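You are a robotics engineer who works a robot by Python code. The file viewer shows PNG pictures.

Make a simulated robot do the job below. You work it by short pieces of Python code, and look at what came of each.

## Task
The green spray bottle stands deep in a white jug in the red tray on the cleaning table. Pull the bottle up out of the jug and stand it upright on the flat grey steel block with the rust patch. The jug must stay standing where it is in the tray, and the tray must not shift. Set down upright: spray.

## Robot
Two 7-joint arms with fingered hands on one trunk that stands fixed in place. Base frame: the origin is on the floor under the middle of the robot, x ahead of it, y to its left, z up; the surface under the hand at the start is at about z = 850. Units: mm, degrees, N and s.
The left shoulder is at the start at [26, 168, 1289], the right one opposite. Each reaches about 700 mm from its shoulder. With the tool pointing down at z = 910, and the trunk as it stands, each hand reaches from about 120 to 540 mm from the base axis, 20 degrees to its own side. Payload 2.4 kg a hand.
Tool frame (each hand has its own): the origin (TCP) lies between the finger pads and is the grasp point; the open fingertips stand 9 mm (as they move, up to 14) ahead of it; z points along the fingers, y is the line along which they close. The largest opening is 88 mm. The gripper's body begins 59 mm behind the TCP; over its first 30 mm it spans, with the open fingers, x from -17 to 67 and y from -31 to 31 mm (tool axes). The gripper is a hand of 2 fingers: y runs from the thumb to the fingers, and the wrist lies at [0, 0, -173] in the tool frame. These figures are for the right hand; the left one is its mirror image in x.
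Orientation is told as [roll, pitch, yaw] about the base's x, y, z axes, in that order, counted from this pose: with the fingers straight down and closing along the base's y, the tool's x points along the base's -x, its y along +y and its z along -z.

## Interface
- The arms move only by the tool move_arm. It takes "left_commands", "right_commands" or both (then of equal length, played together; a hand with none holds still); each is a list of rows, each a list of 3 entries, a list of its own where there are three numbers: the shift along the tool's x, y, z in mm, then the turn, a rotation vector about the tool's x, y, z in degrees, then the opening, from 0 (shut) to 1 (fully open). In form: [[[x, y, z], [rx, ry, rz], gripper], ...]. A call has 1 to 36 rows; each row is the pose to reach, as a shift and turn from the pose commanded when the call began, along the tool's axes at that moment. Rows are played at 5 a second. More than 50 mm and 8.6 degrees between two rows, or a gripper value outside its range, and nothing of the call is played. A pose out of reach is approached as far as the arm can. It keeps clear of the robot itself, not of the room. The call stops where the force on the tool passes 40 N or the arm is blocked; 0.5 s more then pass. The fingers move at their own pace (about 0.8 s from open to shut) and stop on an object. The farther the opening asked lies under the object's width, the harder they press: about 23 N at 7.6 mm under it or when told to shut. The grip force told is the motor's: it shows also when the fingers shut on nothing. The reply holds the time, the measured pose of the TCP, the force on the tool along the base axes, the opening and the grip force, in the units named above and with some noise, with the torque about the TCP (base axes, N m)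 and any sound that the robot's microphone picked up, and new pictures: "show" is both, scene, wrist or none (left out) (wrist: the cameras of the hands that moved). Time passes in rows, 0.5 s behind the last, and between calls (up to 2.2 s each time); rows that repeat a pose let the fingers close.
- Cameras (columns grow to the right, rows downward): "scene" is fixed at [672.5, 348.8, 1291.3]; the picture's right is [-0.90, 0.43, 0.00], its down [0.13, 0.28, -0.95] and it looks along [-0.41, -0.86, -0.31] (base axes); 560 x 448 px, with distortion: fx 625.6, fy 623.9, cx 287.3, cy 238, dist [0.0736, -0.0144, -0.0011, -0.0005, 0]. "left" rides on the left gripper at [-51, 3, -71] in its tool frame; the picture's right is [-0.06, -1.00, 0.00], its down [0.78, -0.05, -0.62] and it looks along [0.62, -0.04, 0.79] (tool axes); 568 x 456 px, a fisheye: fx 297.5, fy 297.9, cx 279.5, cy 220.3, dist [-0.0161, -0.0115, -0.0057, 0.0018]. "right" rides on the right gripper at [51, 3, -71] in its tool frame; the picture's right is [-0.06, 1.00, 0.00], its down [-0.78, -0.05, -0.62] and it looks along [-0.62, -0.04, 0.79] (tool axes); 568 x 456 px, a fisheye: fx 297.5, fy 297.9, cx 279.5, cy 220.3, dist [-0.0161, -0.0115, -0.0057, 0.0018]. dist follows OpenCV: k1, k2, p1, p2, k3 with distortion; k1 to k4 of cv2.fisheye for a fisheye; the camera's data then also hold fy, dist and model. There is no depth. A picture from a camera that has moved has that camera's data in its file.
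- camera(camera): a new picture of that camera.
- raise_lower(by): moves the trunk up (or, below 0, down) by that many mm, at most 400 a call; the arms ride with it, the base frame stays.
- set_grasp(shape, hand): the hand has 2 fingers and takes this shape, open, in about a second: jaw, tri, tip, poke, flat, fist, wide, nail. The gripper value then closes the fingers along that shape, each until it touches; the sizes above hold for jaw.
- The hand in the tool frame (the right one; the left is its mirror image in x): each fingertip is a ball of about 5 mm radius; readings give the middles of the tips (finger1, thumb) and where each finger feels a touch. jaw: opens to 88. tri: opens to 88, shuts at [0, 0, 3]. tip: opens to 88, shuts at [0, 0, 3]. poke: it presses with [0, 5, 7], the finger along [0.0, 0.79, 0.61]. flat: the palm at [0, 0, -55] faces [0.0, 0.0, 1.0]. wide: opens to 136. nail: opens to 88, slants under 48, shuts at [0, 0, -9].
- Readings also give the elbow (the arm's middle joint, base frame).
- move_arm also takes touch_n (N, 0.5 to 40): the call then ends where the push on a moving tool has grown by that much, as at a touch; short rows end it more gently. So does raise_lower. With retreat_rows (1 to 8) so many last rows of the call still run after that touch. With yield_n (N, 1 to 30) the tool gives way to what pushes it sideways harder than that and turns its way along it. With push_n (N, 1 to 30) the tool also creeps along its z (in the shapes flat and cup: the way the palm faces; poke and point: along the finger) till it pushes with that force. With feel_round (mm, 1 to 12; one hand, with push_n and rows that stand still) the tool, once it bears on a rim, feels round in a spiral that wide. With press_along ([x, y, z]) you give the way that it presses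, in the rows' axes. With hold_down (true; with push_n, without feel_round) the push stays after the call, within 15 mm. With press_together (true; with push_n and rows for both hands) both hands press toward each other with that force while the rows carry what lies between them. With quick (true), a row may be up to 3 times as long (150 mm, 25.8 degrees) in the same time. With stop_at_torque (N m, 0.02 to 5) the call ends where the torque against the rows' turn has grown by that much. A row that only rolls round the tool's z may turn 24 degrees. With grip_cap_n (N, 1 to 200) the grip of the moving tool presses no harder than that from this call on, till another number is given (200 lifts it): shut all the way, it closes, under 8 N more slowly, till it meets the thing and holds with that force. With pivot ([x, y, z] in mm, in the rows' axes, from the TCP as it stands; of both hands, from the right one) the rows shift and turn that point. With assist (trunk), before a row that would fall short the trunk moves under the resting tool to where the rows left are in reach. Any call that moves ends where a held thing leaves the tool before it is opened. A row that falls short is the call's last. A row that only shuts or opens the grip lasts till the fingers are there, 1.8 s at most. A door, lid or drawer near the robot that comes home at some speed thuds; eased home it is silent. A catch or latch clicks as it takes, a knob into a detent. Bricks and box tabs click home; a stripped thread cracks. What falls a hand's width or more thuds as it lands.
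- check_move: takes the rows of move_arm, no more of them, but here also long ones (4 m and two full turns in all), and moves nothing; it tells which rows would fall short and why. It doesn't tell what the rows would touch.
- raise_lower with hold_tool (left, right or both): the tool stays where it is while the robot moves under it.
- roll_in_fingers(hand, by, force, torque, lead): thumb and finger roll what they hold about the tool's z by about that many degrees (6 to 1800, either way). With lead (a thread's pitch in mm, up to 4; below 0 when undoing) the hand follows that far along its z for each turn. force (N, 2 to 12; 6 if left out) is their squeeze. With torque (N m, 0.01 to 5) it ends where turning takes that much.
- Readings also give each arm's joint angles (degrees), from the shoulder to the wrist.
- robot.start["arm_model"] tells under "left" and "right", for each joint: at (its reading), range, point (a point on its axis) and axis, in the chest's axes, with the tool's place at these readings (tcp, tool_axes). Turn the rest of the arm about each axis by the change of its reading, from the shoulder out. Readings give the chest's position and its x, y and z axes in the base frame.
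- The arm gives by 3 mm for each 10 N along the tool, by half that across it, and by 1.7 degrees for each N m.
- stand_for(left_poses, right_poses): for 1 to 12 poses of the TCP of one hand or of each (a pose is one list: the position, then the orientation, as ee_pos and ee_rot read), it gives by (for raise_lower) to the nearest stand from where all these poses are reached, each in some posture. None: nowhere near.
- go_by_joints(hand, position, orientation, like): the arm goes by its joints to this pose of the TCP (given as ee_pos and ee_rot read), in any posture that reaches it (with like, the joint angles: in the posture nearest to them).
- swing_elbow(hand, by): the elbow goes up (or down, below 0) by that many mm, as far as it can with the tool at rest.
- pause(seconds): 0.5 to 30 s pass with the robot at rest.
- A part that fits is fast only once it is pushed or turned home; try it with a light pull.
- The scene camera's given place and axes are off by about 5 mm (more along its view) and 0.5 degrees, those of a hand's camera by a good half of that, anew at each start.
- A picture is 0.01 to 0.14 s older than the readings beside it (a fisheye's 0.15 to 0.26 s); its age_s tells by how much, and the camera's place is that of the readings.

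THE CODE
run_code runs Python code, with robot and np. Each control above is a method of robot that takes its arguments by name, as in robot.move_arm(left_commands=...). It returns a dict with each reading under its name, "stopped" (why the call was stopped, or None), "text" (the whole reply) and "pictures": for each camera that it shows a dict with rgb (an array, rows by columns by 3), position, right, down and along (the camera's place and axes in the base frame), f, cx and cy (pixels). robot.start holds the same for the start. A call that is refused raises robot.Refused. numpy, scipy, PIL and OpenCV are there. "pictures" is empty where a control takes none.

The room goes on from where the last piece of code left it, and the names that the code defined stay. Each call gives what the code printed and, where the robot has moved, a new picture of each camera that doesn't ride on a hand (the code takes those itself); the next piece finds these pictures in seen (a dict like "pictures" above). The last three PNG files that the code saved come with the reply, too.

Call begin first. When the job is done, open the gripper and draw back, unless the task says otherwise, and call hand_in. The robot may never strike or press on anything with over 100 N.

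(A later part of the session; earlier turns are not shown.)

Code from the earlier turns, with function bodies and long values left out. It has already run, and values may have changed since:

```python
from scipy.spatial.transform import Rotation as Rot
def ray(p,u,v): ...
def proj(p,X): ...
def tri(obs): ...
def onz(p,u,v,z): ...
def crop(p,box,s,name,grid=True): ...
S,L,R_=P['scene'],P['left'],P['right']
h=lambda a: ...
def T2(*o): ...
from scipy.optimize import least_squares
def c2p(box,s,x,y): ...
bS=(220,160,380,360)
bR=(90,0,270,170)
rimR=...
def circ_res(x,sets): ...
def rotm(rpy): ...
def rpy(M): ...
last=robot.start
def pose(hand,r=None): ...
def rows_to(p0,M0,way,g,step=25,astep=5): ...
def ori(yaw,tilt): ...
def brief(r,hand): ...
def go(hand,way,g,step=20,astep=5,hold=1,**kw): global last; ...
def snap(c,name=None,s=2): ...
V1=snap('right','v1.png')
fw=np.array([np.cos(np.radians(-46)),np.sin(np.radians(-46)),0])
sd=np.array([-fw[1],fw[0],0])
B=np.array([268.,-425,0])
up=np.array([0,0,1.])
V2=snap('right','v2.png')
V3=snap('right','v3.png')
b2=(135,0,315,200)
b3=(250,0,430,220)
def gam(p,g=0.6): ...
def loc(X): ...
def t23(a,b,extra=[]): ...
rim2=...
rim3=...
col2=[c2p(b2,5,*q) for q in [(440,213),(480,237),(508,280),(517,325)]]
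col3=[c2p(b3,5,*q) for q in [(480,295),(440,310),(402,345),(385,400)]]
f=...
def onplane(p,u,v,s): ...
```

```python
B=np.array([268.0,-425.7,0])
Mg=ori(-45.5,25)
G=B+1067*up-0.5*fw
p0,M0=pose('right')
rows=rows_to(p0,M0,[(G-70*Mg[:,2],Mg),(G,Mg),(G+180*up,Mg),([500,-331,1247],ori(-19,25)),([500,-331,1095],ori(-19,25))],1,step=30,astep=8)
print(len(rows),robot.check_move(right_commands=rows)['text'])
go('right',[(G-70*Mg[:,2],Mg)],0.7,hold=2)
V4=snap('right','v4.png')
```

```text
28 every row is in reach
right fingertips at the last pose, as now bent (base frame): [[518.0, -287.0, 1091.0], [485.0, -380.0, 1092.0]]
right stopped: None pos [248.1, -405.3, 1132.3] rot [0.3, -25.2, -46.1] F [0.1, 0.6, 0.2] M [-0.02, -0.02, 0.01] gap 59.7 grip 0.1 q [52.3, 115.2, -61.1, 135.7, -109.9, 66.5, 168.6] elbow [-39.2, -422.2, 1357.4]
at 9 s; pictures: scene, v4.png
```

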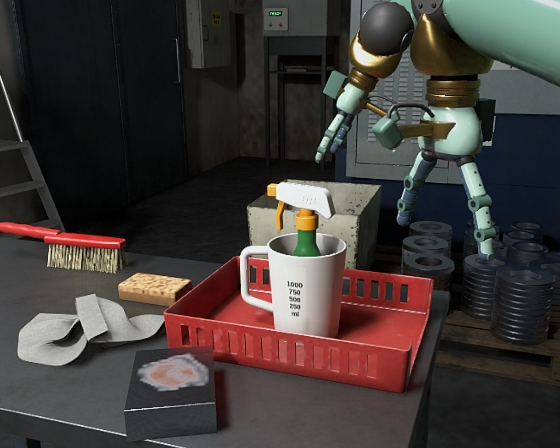

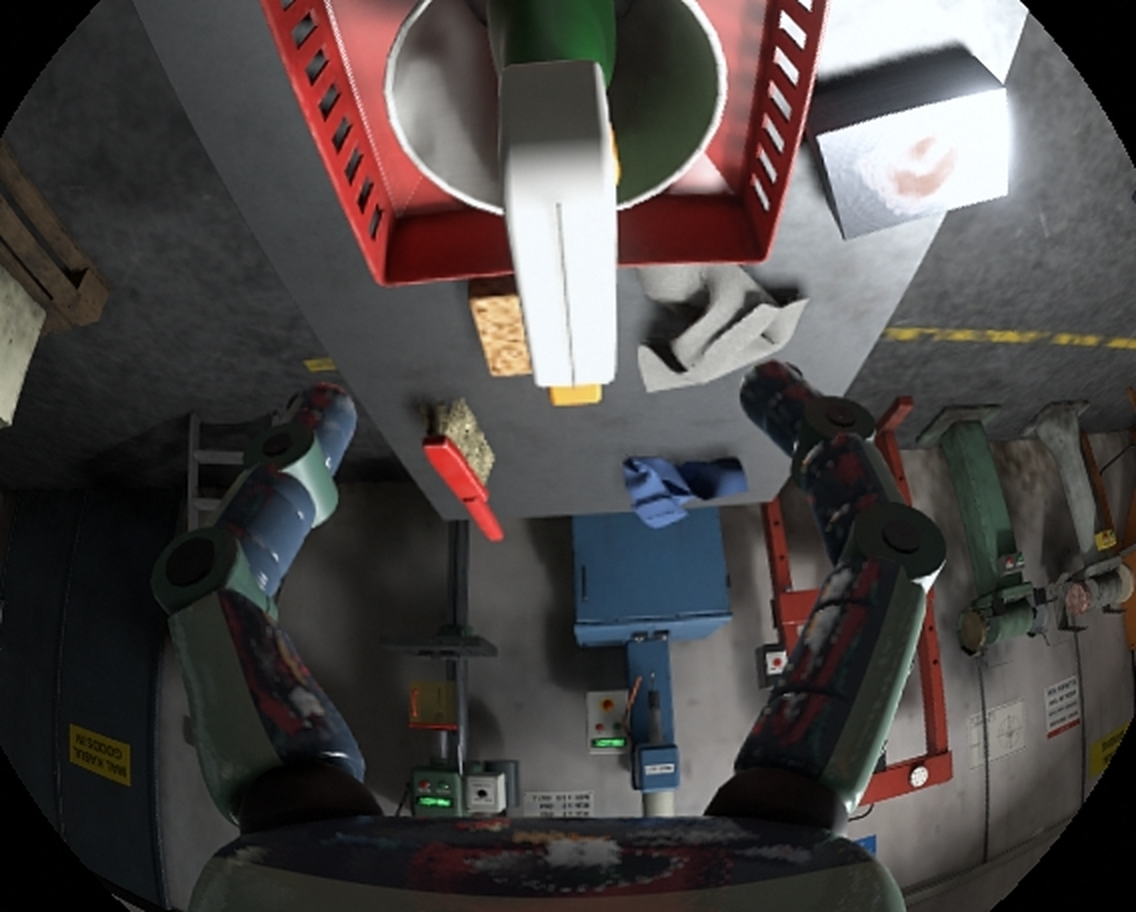

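```python
print(proj(V4,[[250.9,-408.4,1083],[296.9,-454.9,1085]])*2+.5)
go('right',[(G,Mg)],0.7,step=8,hold=3,touch_n=4)
print(last['right_fingertips'])
V5=snap('right','v5.png')
S5=snap('scene');crop(S5,(220,110,400,300),5,'a.png')
```

```text
[[556.86481893 212.3810244 ]
 [573.16694047 390.05249898]]
right stopped: None pos [265.3, -423.4, 1065.2] rot [-0.3, -24.8, -44.9] F [0.4, 0.3, 0.6] M [0.01, -0.01, 0.0] gap 59.8 grip 0.0 q [47.0, 107.0, -69.9, 126.8, -121.8, 58.0, 171.5] elbow [-5.9, -433.9, 1335.2]
[[0.6, 35.6, 3.5], [0.1, -36.3, 3.2]]
at 13 s; pictures: scene, v5.png, a.png
```

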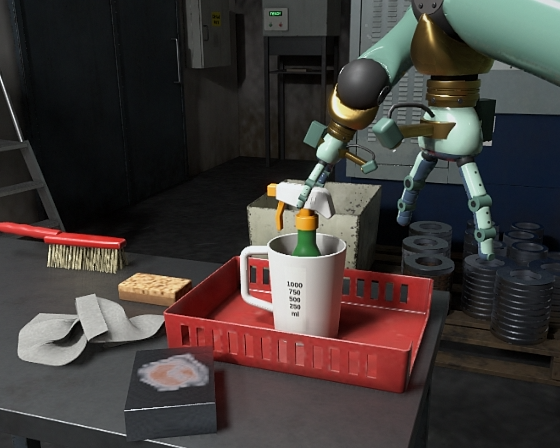

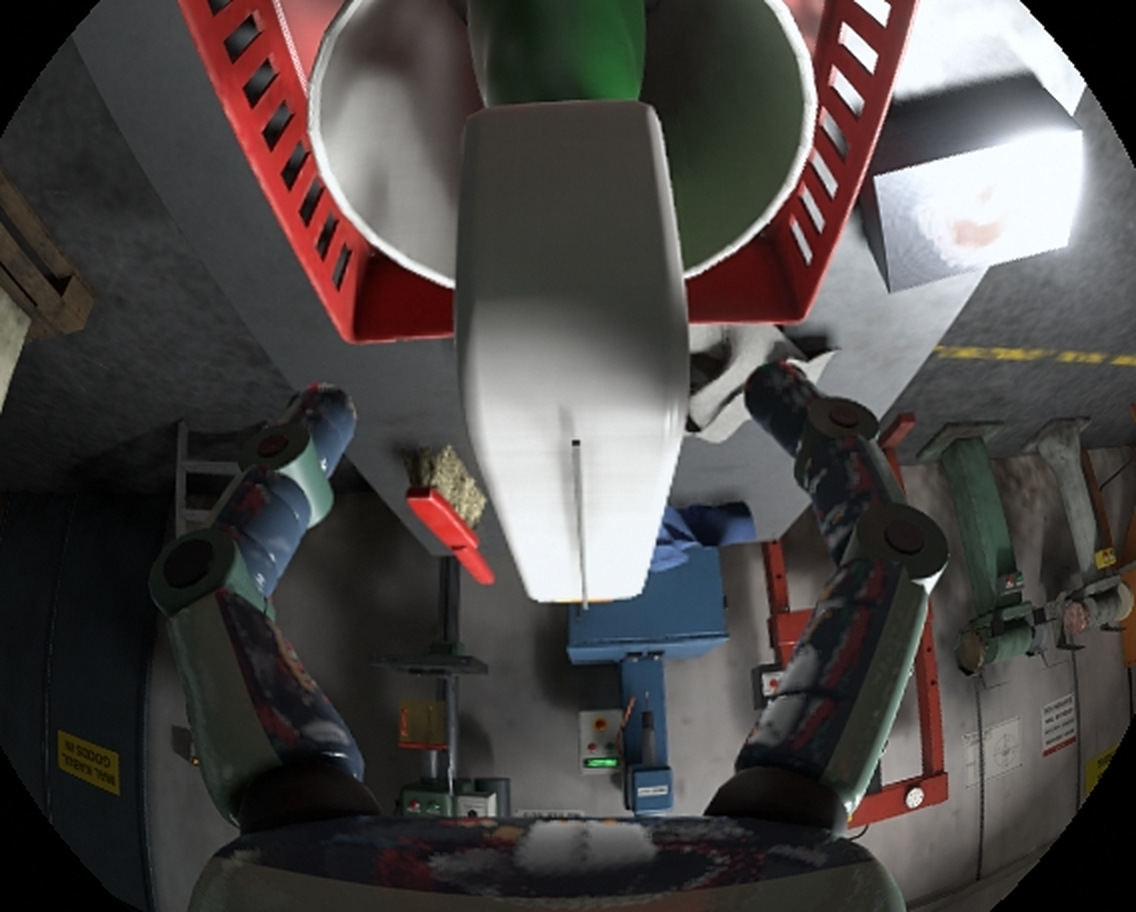

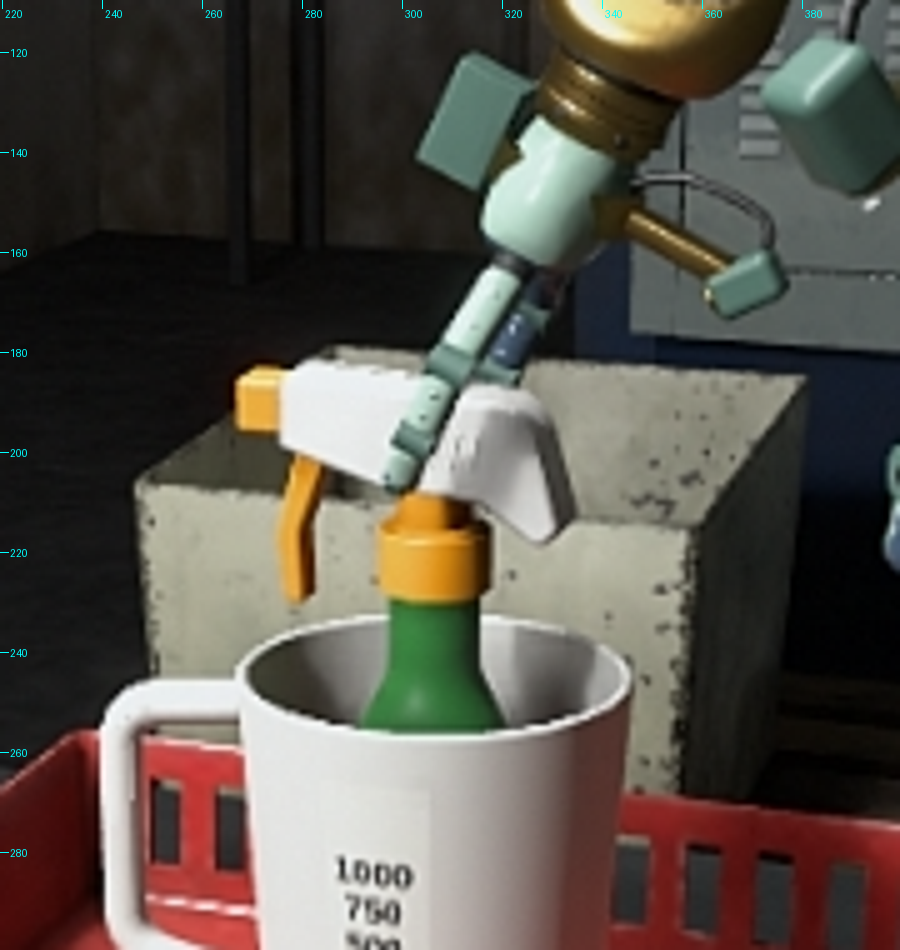

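```python
for q in [(577,443)]:
    print('seam back',tri([(V5,h(577),h(443)),(V4,h(559),h(204)),(V2,*c2p(b2,5,220,156)),(V3,*c2p(b3,5,701,299))]))
print('seam front',tri([(V5,h(585),h(606)),(V4,h(573),h(385)),(V2,*c2p(b2,5,275,860)),(V3,*c2p(b3,5,594,960))]))
Mg=ori(-45.5,20)
G=np.array([267.8,-425.3,1068.5])
p0,M0=pose('right')
rows=rows_to(p0,M0,[(G,Mg),(G+180*up,Mg),([500,-331,1247],ori(-19,20)),([500,-331,1095],ori(-19,20))],1,step=30,astep=8)
print(len(rows),robot.check_move(right_commands=rows)['text'])
go('right',[(G,Mg)],0.55,step=2,astep=1.5,hold=4)
for i in range(3):
    last=robot.pause(seconds=0.5);brief(last,'right')
print(last['right_fingertips'])
V6=snap('right','v6.png')
```

```text
seam back (array([ 250.6, -408.2, 1081.5]), [0.2, 0.7, 0.5, 0.5])
seam front (array([ 296.8, -455. , 1084.7]), [0.4, 1.2, 0.6, 0.6])
22 every row is in reach
right fingertips at the last pose, as now bent (base frame): [[515.0, -300.0, 1091.0], [491.0, -368.0, 1092.0]]
right stopped: None pos [269.7, -426.5, 1069.3] rot [0.0, -20.1, -45.4] F [0.2, -0.4, 1.0] M [0.02, 0.01, -0.01] gap 48.0 grip 0.1 q [47.5, 105.8, -67.4, 123.1, -113.1, 60.1, 164.9] elbow [2.0, -436.8, 1333.1]
right stopped: None pos [269.7, -426.5, 1069.3] rot [0.0, -20.1, -45.4] F [-0.3, 0.0, 0.8] M [0.0, 0.0, -0.03] gap 48.0 grip 0.0 q [47.5, 105.8, -67.4, 123.1, -113.1, 60.1, 165.0] elbow [2.0, -436.8, 1333.1]
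right stopped: None pos [269.7, -426.5, 1069.3] rot [0.0, -20.1, -45.4] F [-0.1, -0.2, -0.1] M [0.01, 0.01, 0.04] gap 48.0 grip 0.2 q [47.5, 105.8, -67.4, 123.1, -113.1, 60.1, 165.0] elbow [2.0, -436.8, 1333.1]
right stopped: None pos [269.7, -426.5, 1069.3] rot [0.0, -20.1, -45.4] F [-0.4, 0.4, -0.1] M [0.01, 0.01, -0.02] gap 48.0 grip 0.1 q [47.5, 105.8, -67.4, 123.1, -113.1, 60.1, 165.0] elbow [2.0, -436.8, 1333.1]
[[0.2, 30.3, 2.7], [0.0, -29.3, 2.4]]
at 16 s; pictures: scene, v6.png
```

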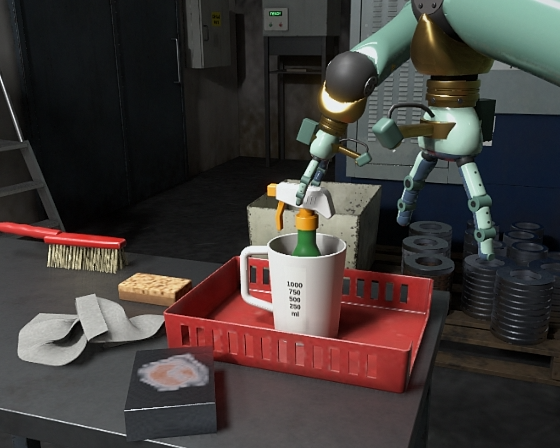

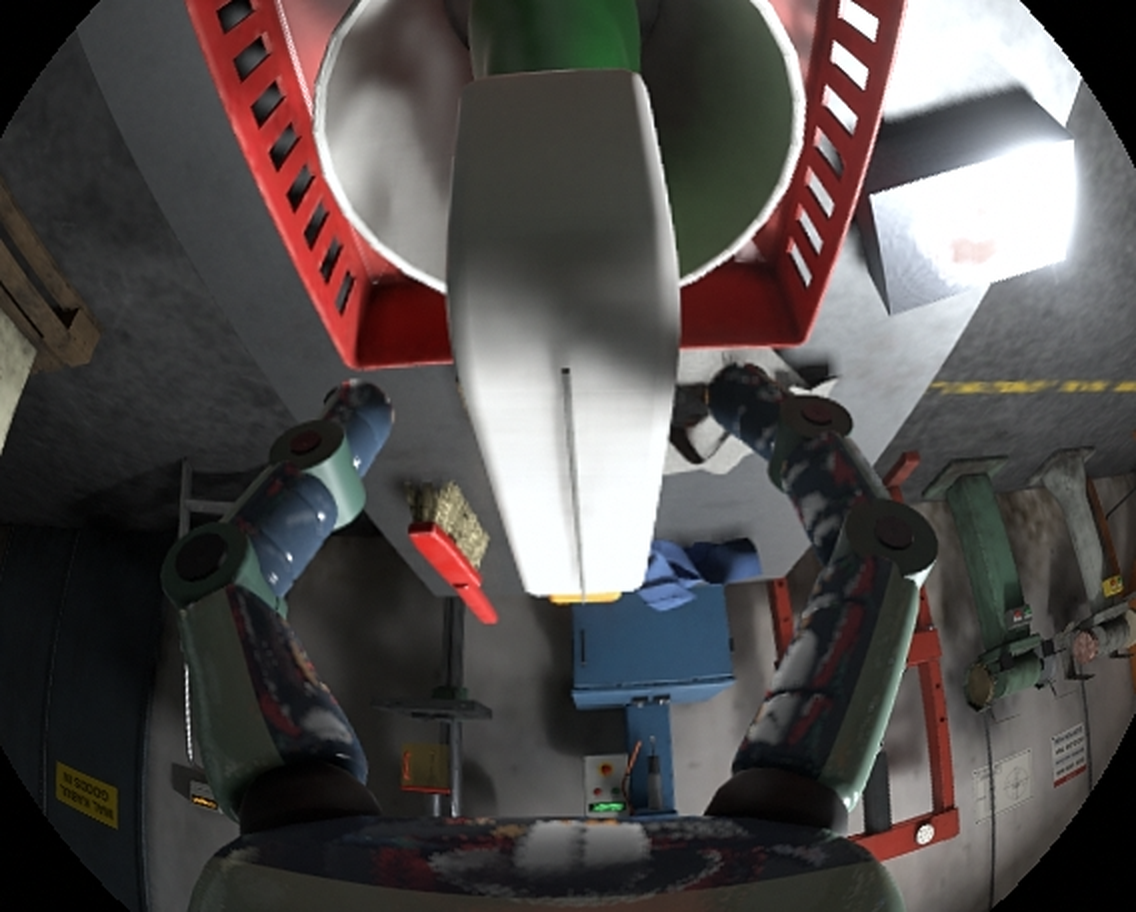

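```python
p0,M0=pose('right')
tips=[p0+M0@np.array(t) for t in last['right_fingertips']]
print(proj(V6,tips)*2+.5)
for u,v,z in [(566,370,1081.5),(583,600,1084.7)]:
    X=onz(V6,h(u),h(v),z);print(M0.T@(X-p0))
crop(gam(V6),(150,150,410,250),4,'a.png')
d=-2.0*fw-0.5*up
last=robot.move_arm(right_commands=[[(M0.T@d).tolist(),[0,0,0],0.55]]*4);brief(last,'right')
```

```text
[[770.53147437 395.16456033]
 [385.97573495 416.56060416]]
[ 20.30843667  -0.39428359 -20.42307372]
[-44.674066    -0.48506426  -0.05039337]
right stopped: None pos [267.5, -424.8, 1067.3] rot [0.0, -20.1, -45.4] F [0.0, 0.1, 0.1] M [0.02, -0.01, 0.0] gap 48.0 grip 0.1 q [47.5, 106.0, -67.5, 123.6, -113.3, 60.1, 165.4] elbow [2.0, -436.8, 1333.1]
at 17 s; pictures: scene, a.png
```

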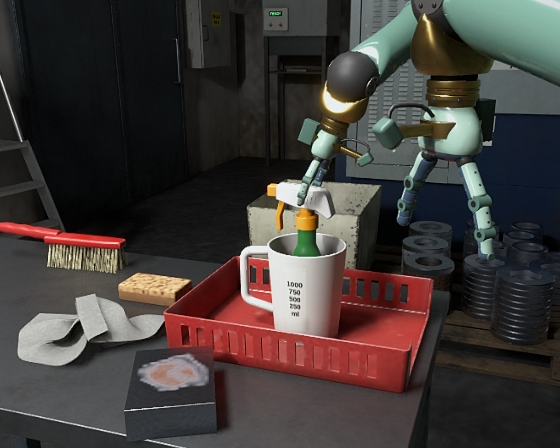

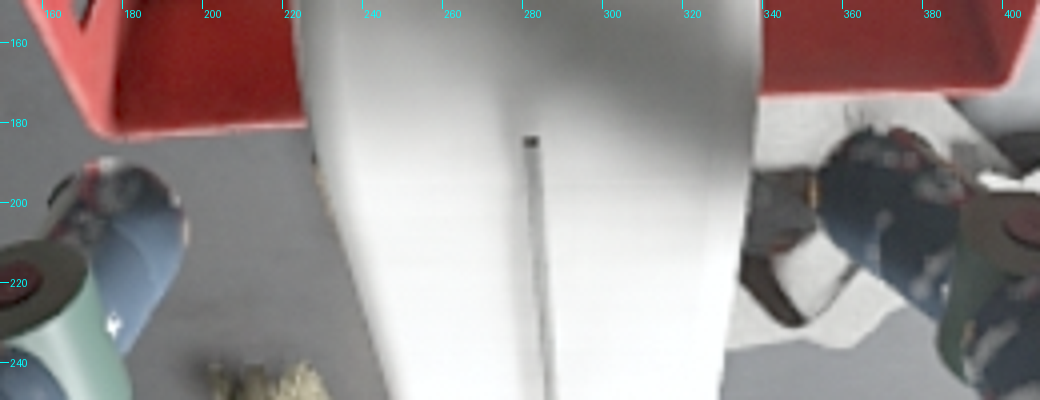

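```python
last=robot.move_arm(right_commands=[[[0,2.8,0],[0,0,0],0.45]]*4);brief(last,'right');print(last['right_fingertips'])
V7=snap('right','v7.png')
last=robot.move_arm(right_commands=[[[0,0,0],[0,0,0],0.0]]*5,grip_cap_n=4);print(last['text'])
V8=snap('right','v8.png')
```

```text
right stopped: None pos [268.7, -422.8, 1067.5] rot [0.0, -20.1, -45.4] F [0.1, 0.4, 0.4] M [-0.01, -0.01, -0.01] gap 41.0 grip 0.1 q [47.5, 105.5, -67.2, 123.7, -113.5, 60.7, 165.8] elbow [-1.1, -435.5, 1329.4]
[[-0.4, 26.0, 4.1], [-0.4, -26.0, 3.2]]
t: 20.0
left_ee_pos: [357.7, -27.1, 1136.6]
left_ee_rot: [0.1, 0.1, 0.0]
left_wrist_force: [1.1, 0.1, -0.8]
left_mean force: [0.0, -0.18, 0.08]
left_moment: [0.0, -0.02, 0.01]
left_finger_gap: 87.9
left_gripper_force: 0.1
left_shape: jaw
left_fingertips: [[-0.1, 49.0, 3.2], [0.0, -50.5, 3.0]]
left_joint angles: [78.8, 13.7, -70.2, 98.7, -100.2, 108.1, -8.8]
left_elbow: [292.0, 210.7, 1240.5]
right_ee_pos: [268.8, -422.7, 1067.3]
right_ee_rot: [0.0, -20.1, -45.4]
right_wrist_force: [-0.2, -0.2, -0.5]
right_mean force: [0.12, -0.06, -0.08]
right_moment: [-0.02, -0.03, 0.0]
right_finger_gap: 20.3
right_gripper_force: 3.8
right_shape: jaw
right_fingertips: [[0.0, 16.0, 2.9], [0.7, -14.8, 3.1]]
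right_touch: [[-0.2, 12.5, 3.1], [-0.1, -11.3, 3.7]]
right_joint angles: [47.5, 105.5, -67.2, 123.7, -113.5, 60.6, 165.9]
right_elbow: [-1.1, -435.5, 1329.4]
right joints allow a turn about the tool's z of: [0.0, -360.0]
trunk travel left (down, up): [-518.0, 332.0]
chest position: [9.7, -1.8, 1287.9]
chest axes: [[0.9996, 0.0, -0.0284], [0.0, 1.0, 0.0017], [0.0284, -0.0017, 0.9996]]
at 20 s; pictures: scene, v7.png, v8.png
```

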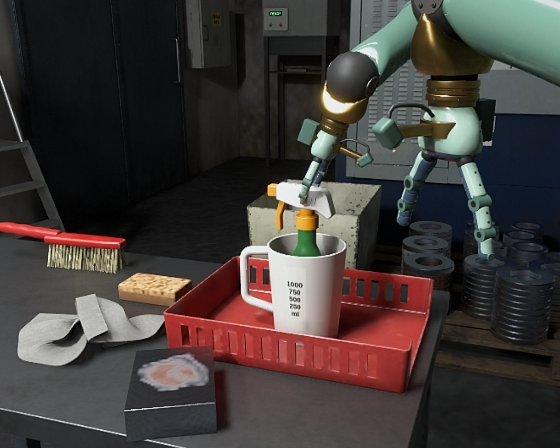

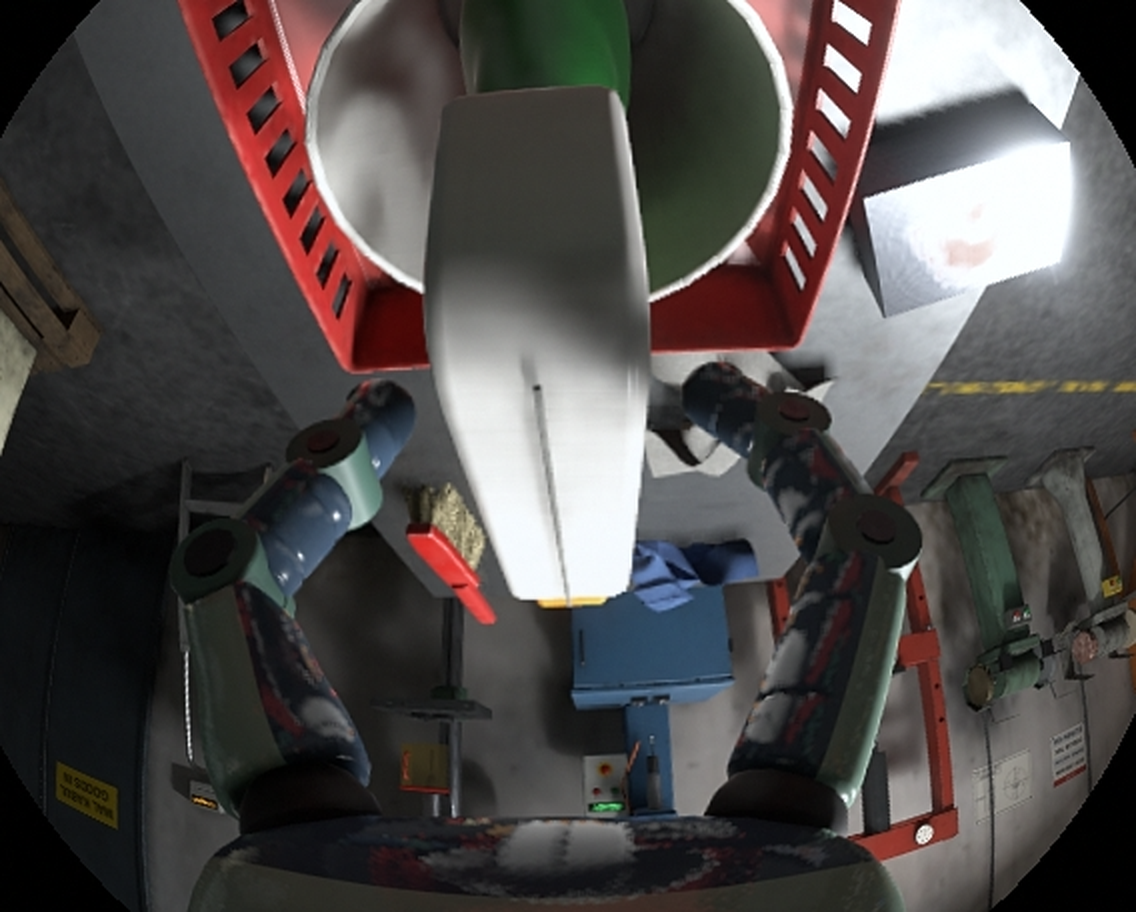

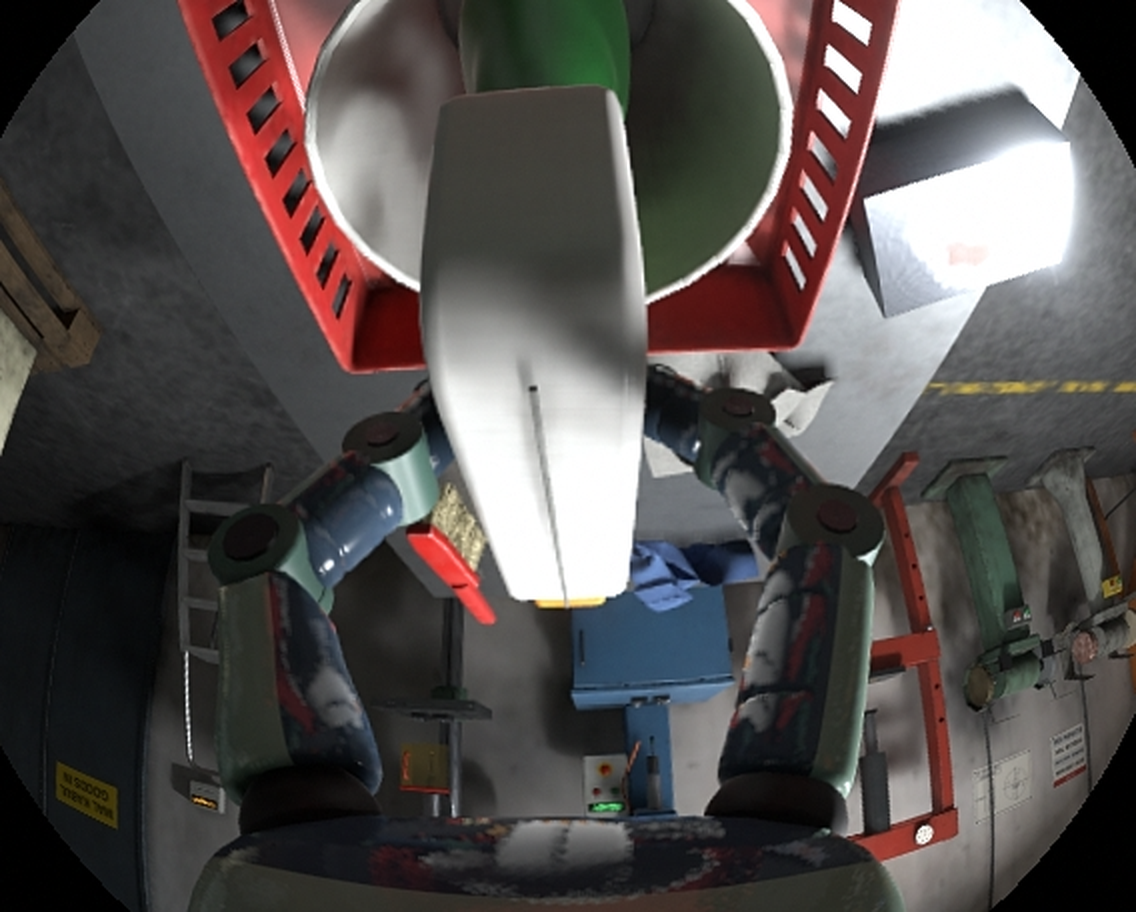

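```python
last=robot.move_arm(right_commands=[[[0,0,0],[0,0,0],0.0]]*5,grip_cap_n=200);brief(last,'right');print(last['right_fingertips'],last.get('right_touch'),last['right_mean force'])
p0,M0=pose('right');Pg=p0.copy()
Sg=snap('scene');Vg=snap('right')
rows=[[(M0.T@(up*z)).tolist(),[0,0,0],0.0] for z in [2,4,6,8,10,12,12,12,12,12]]
last=robot.move_arm(right_commands=rows);brief(last,'right');print(last['right_fingertips'],last.get('right_touch'),last['right_mean force'])
V9=snap('right','v9.png')
S9=snap('scene');crop(S9,(220,150,400,350),5,'a.png')
```

```text
right stopped: None pos [269.9, -423.3, 1067.6] rot [0.0, -20.1, -45.4] F [0.1, -0.3, 1.0] M [0.05, 0.0, 0.02] gap 19.1 grip 23.1 q [47.5, 105.5, -67.3, 123.7, -113.6, 60.6, 165.9] elbow [-1.1, -435.5, 1329.4]
[[-0.3, 14.9, 3.4], [0.5, -12.3, 1.8]] [[0.9, 13.5, 3.4], [-0.4, -11.2, 1.7]] [0.12, 0.21, 0.25]
right stopped: None pos [268.8, -424.4, 1079.7] rot [0.0, -19.9, -45.7] F [0.1, 0.3, -6.0] M [-0.02, 0.05, -0.01] gap 19.1 grip 23.4 q [48.3, 106.4, -65.3, 124.2, -111.0, 62.7, 164.7] elbow [-3.5, -431.3, 1331.9]
[[-0.3, 14.9, 3.4], [0.5, -12.3, 1.8]] [[-0.4, 12.7, 2.7], [0.3, -10.2, 2.2]] [-0.1, -0.14, -4.89]
at 23 s; pictures: scene, v9.png, a.png
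```

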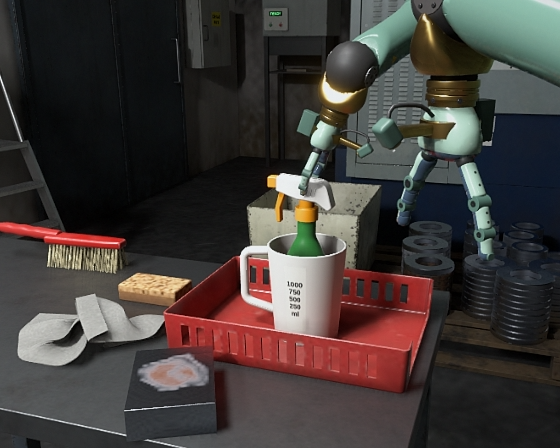

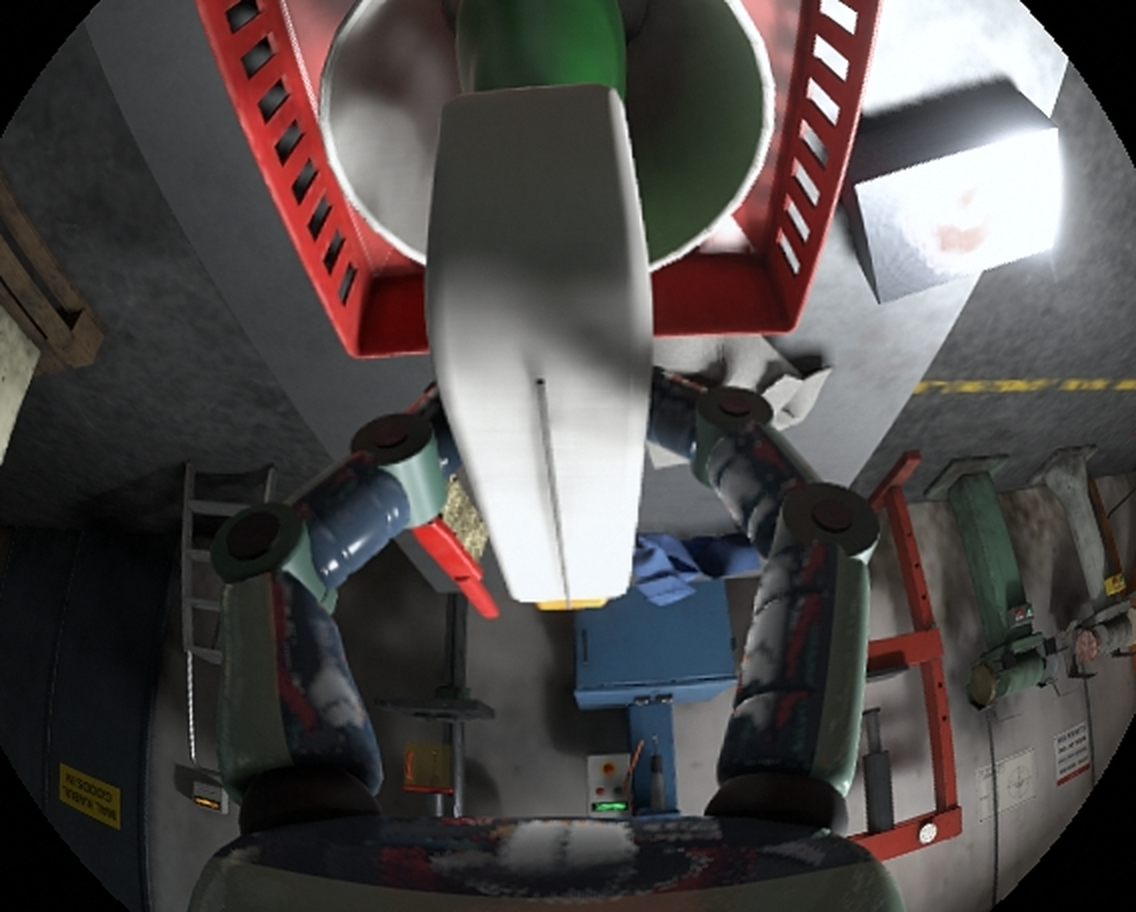

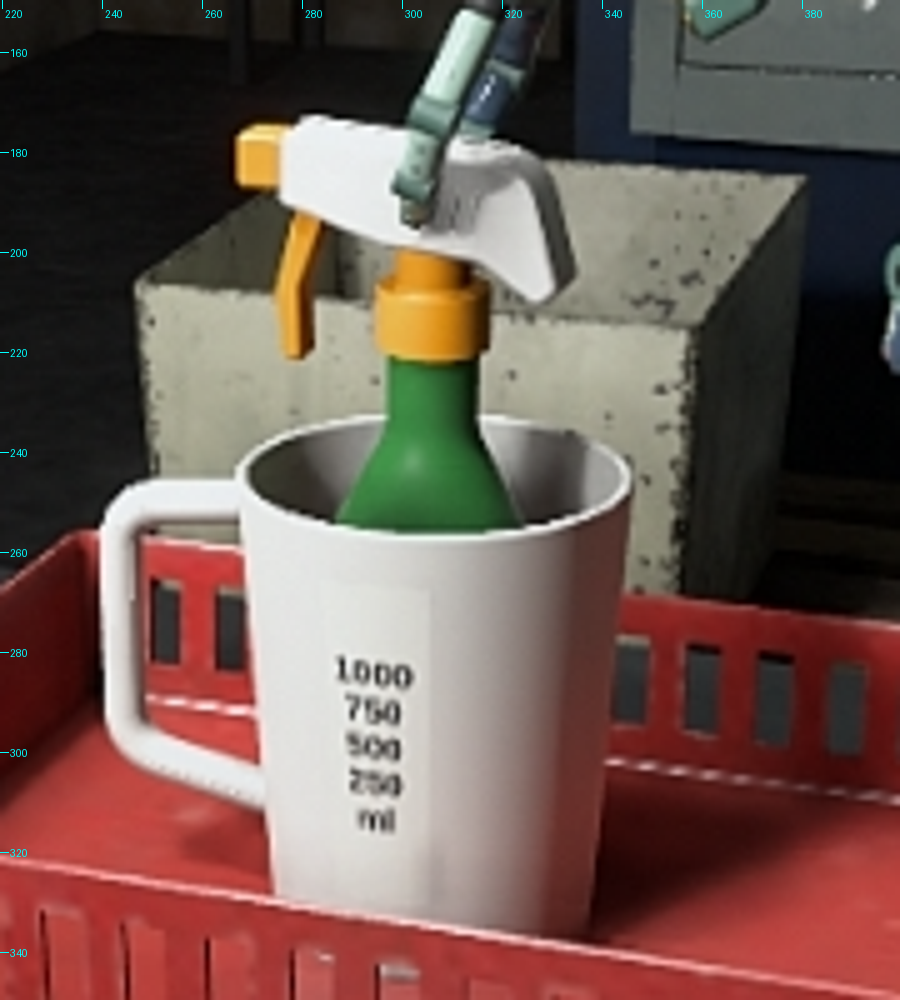

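```python
def shift(d,step,hold=4,**kw):
    global last
    p0,M0=pose('right');d=np.array(d,float)
    n=int(np.ceil(np.linalg.norm(d)/step))
    rows=[[(M0.T@(d*i/n)).tolist(),[0,0,0],0.0] for i in range(1,n+1)]
    rows+=[rows[-1]]*hold
    ck=robot.check_move(right_commands=rows)['text']
    if 'every row is in reach' not in ck: print('NOT MOVED',ck);return
    last=robot.move_arm(right_commands=rows,**kw);brief(last,'right');print(last['right_fingertips'],last.get('right_touch'),last.get('right_mean force'))
shift(70*up,5,touch_n=3)
V10=snap('right','v10.png')
S10=snap('scene');crop(S10,(220,100,400,350),4,'a.png')
```

```text
right stopped: None pos [269.5, -423.2, 1150.3] rot [0.0, -19.9, -45.7] F [-0.6, 0.4, -4.9] M [-0.01, 0.03, 0.01] gap 19.1 grip 23.0 q [52.8, 110.0, -54.2, 124.8, -99.3, 73.7, 157.9] elbow [-19.6, -428.8, 1343.8]
[[-0.3, 14.9, 3.4], [0.5, -12.3, 1.8]] [[0.3, 12.8, 2.3], [0.4, -11.0, 2.3]] [-0.21, 0.05, -5.4]
at 27 s; pictures: scene, v10.png, a.png
```

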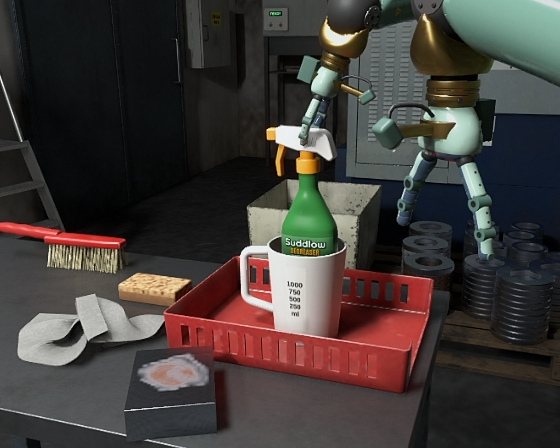

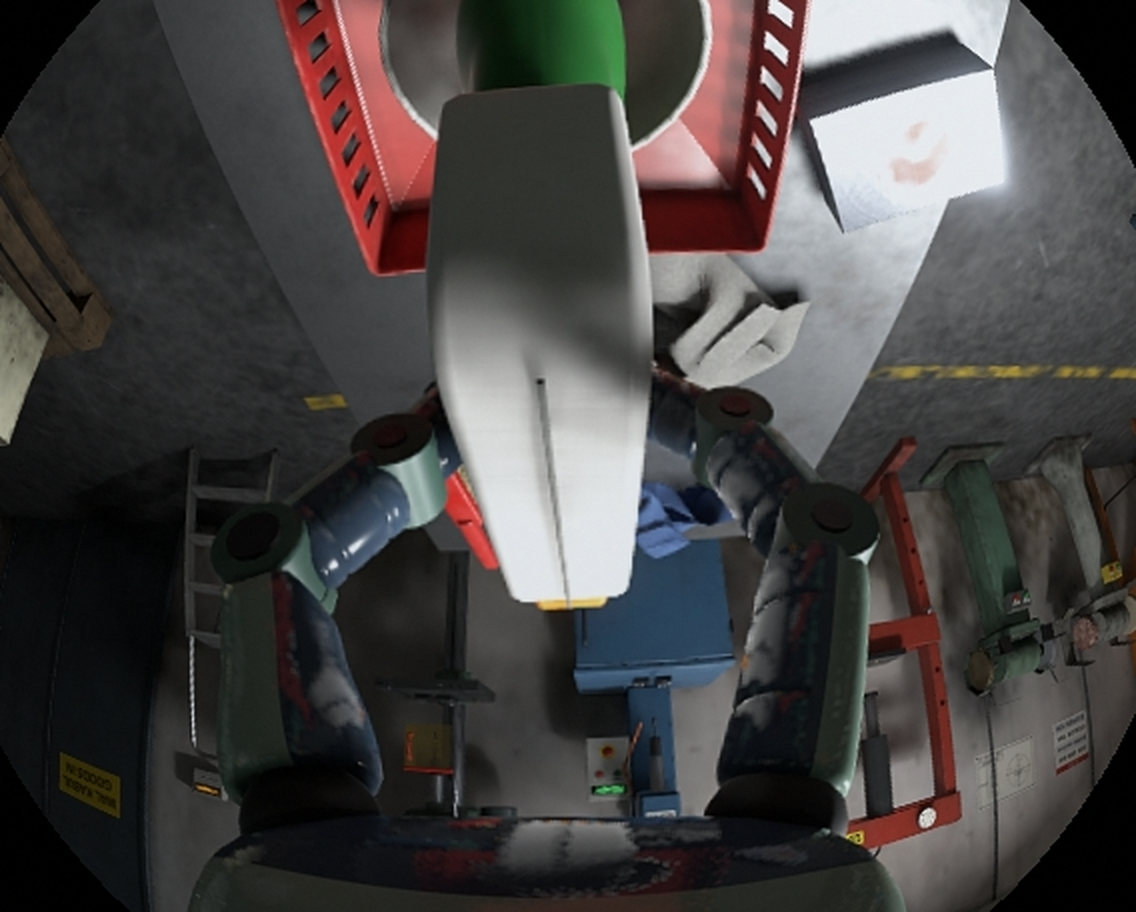

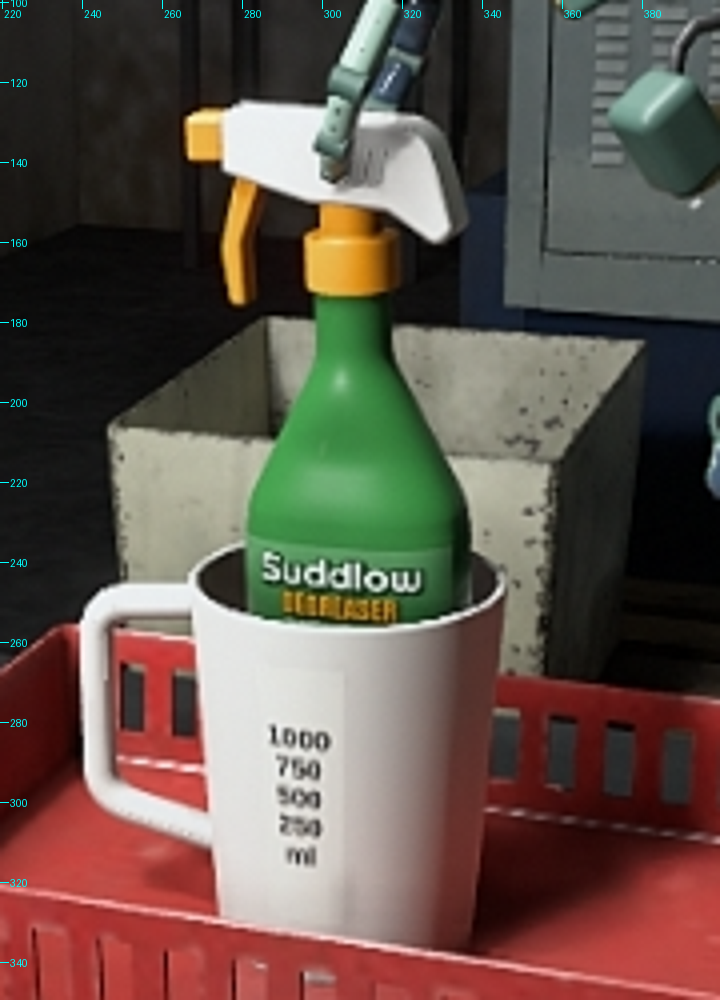

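```python
shift(95*up,5,touch_n=3)
V11=snap('right','v11.png')
S11=snap('scene');crop(S11,(220,40,400,280),4,'a.png')
L11=snap('left','l.png')
```

```text
right stopped: None pos [270.6, -422.7, 1246.0] rot [0.0, -19.9, -45.7] F [-0.1, -0.5, -4.8] M [0.02, 0.02, 0.0] gap 19.1 grip 22.8 q [60.1, 105.3, -38.0, 118.9, -90.4, 95.6, 152.0] elbow [-7.9, -435.2, 1339.9]
[[-0.3, 14.9, 3.4], [0.5, -12.3, 1.8]] [[0.0, 12.0, 2.3], [0.1, -10.9, 3.1]] [-0.05, -0.04, -5.23]
at 32 s; pictures: scene, v11.png, a.png, l.png
```

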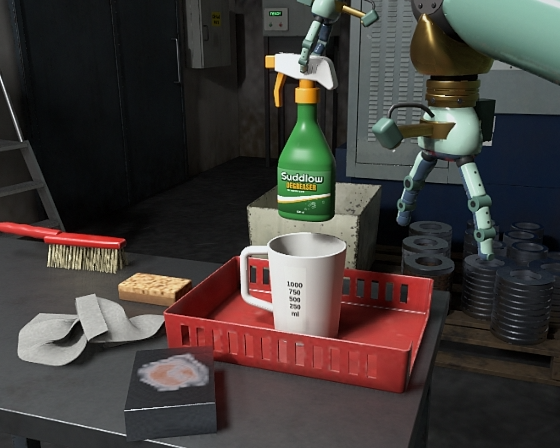

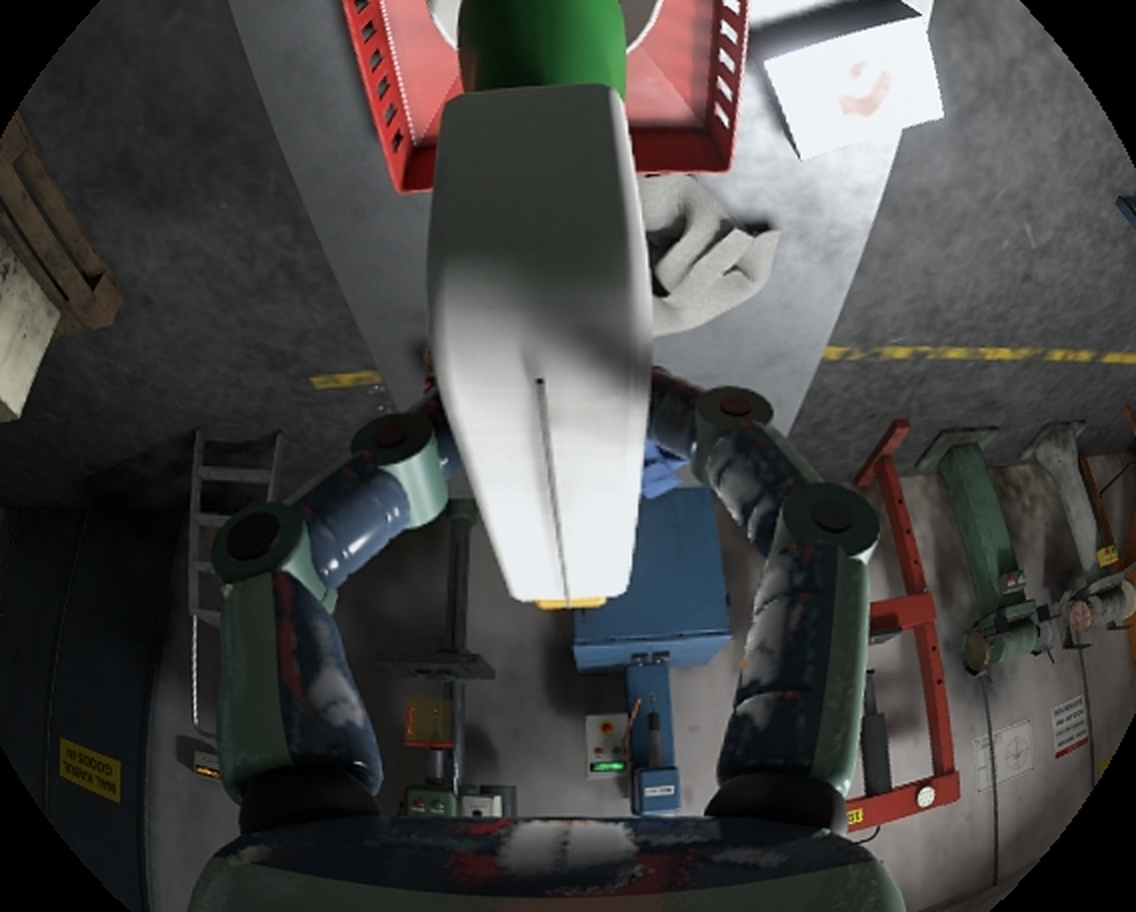

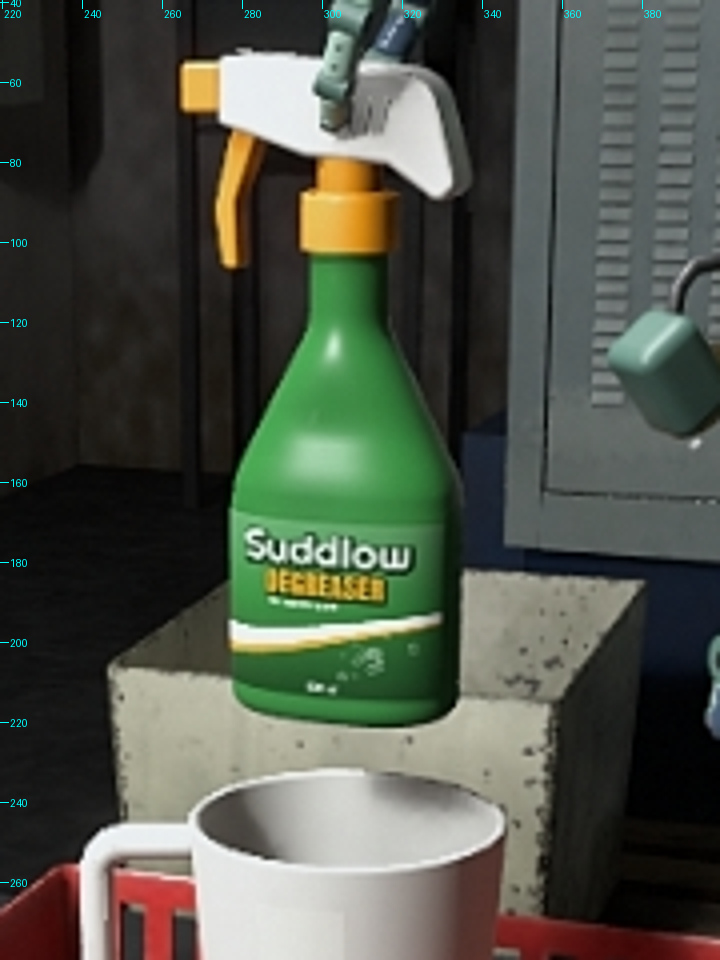

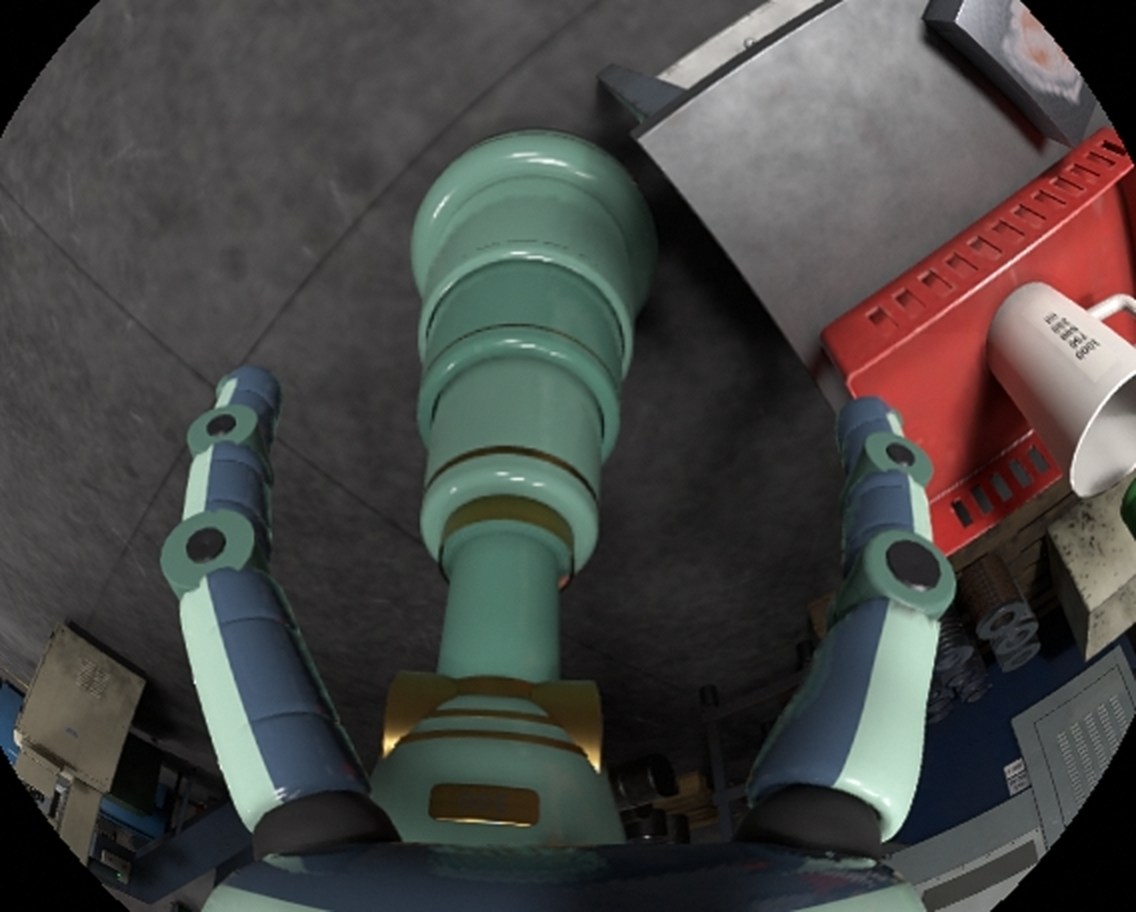

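```python
p0,M0=pose('right')
def yawed(M,a): return Rot.from_euler('z',a,degrees=True).as_matrix()@M
go('right',[([405,-370,1246],yawed(M0,13))],0.0,step=7,astep=2,hold=2)
p1,M1=pose('right')
go('right',[([499,-331,1165],yawed(M0,22))],0.0,step=7,astep=2,hold=5)
print(last['right_fingertips'],last.get('right_touch'),last.get('right_mean force'))
V12=snap('right','v12.png')
S12=snap('scene');crop(S12,(90,120,290,448),3,'a.png')
```

```text
right stopped: None pos [404.8, -370.0, 1245.4] rot [0.0, -20.1, -33.0] F [0.2, -1.0, -4.6] M [-0.01, 0.05, -0.01] gap 19.1 grip 23.3 q [75.8, 67.3, -43.8, 98.1, -110.9, 110.7, 142.2] elbow [146.7, -409.4, 1276.8]
right stopped: None pos [496.9, -330.1, 1164.6] rot [-0.3, -19.6, -23.3] F [0.3, -0.2, -4.5] M [0.01, 0.0, 0.0] gap 19.1 grip 22.4 q [72.8, 50.9, -51.0, 78.8, -121.1, 96.4, 130.8] elbow [205.4, -365.0, 1250.1]
[[-0.3, 14.9, 3.4], [0.5, -12.3, 1.8]] [[0.1, 12.9, 2.3], [-0.6, -12.1, 2.0]] [0.03, 0.11, -5.41]
at 41 s; pictures: scene, v12.png, a.png
```

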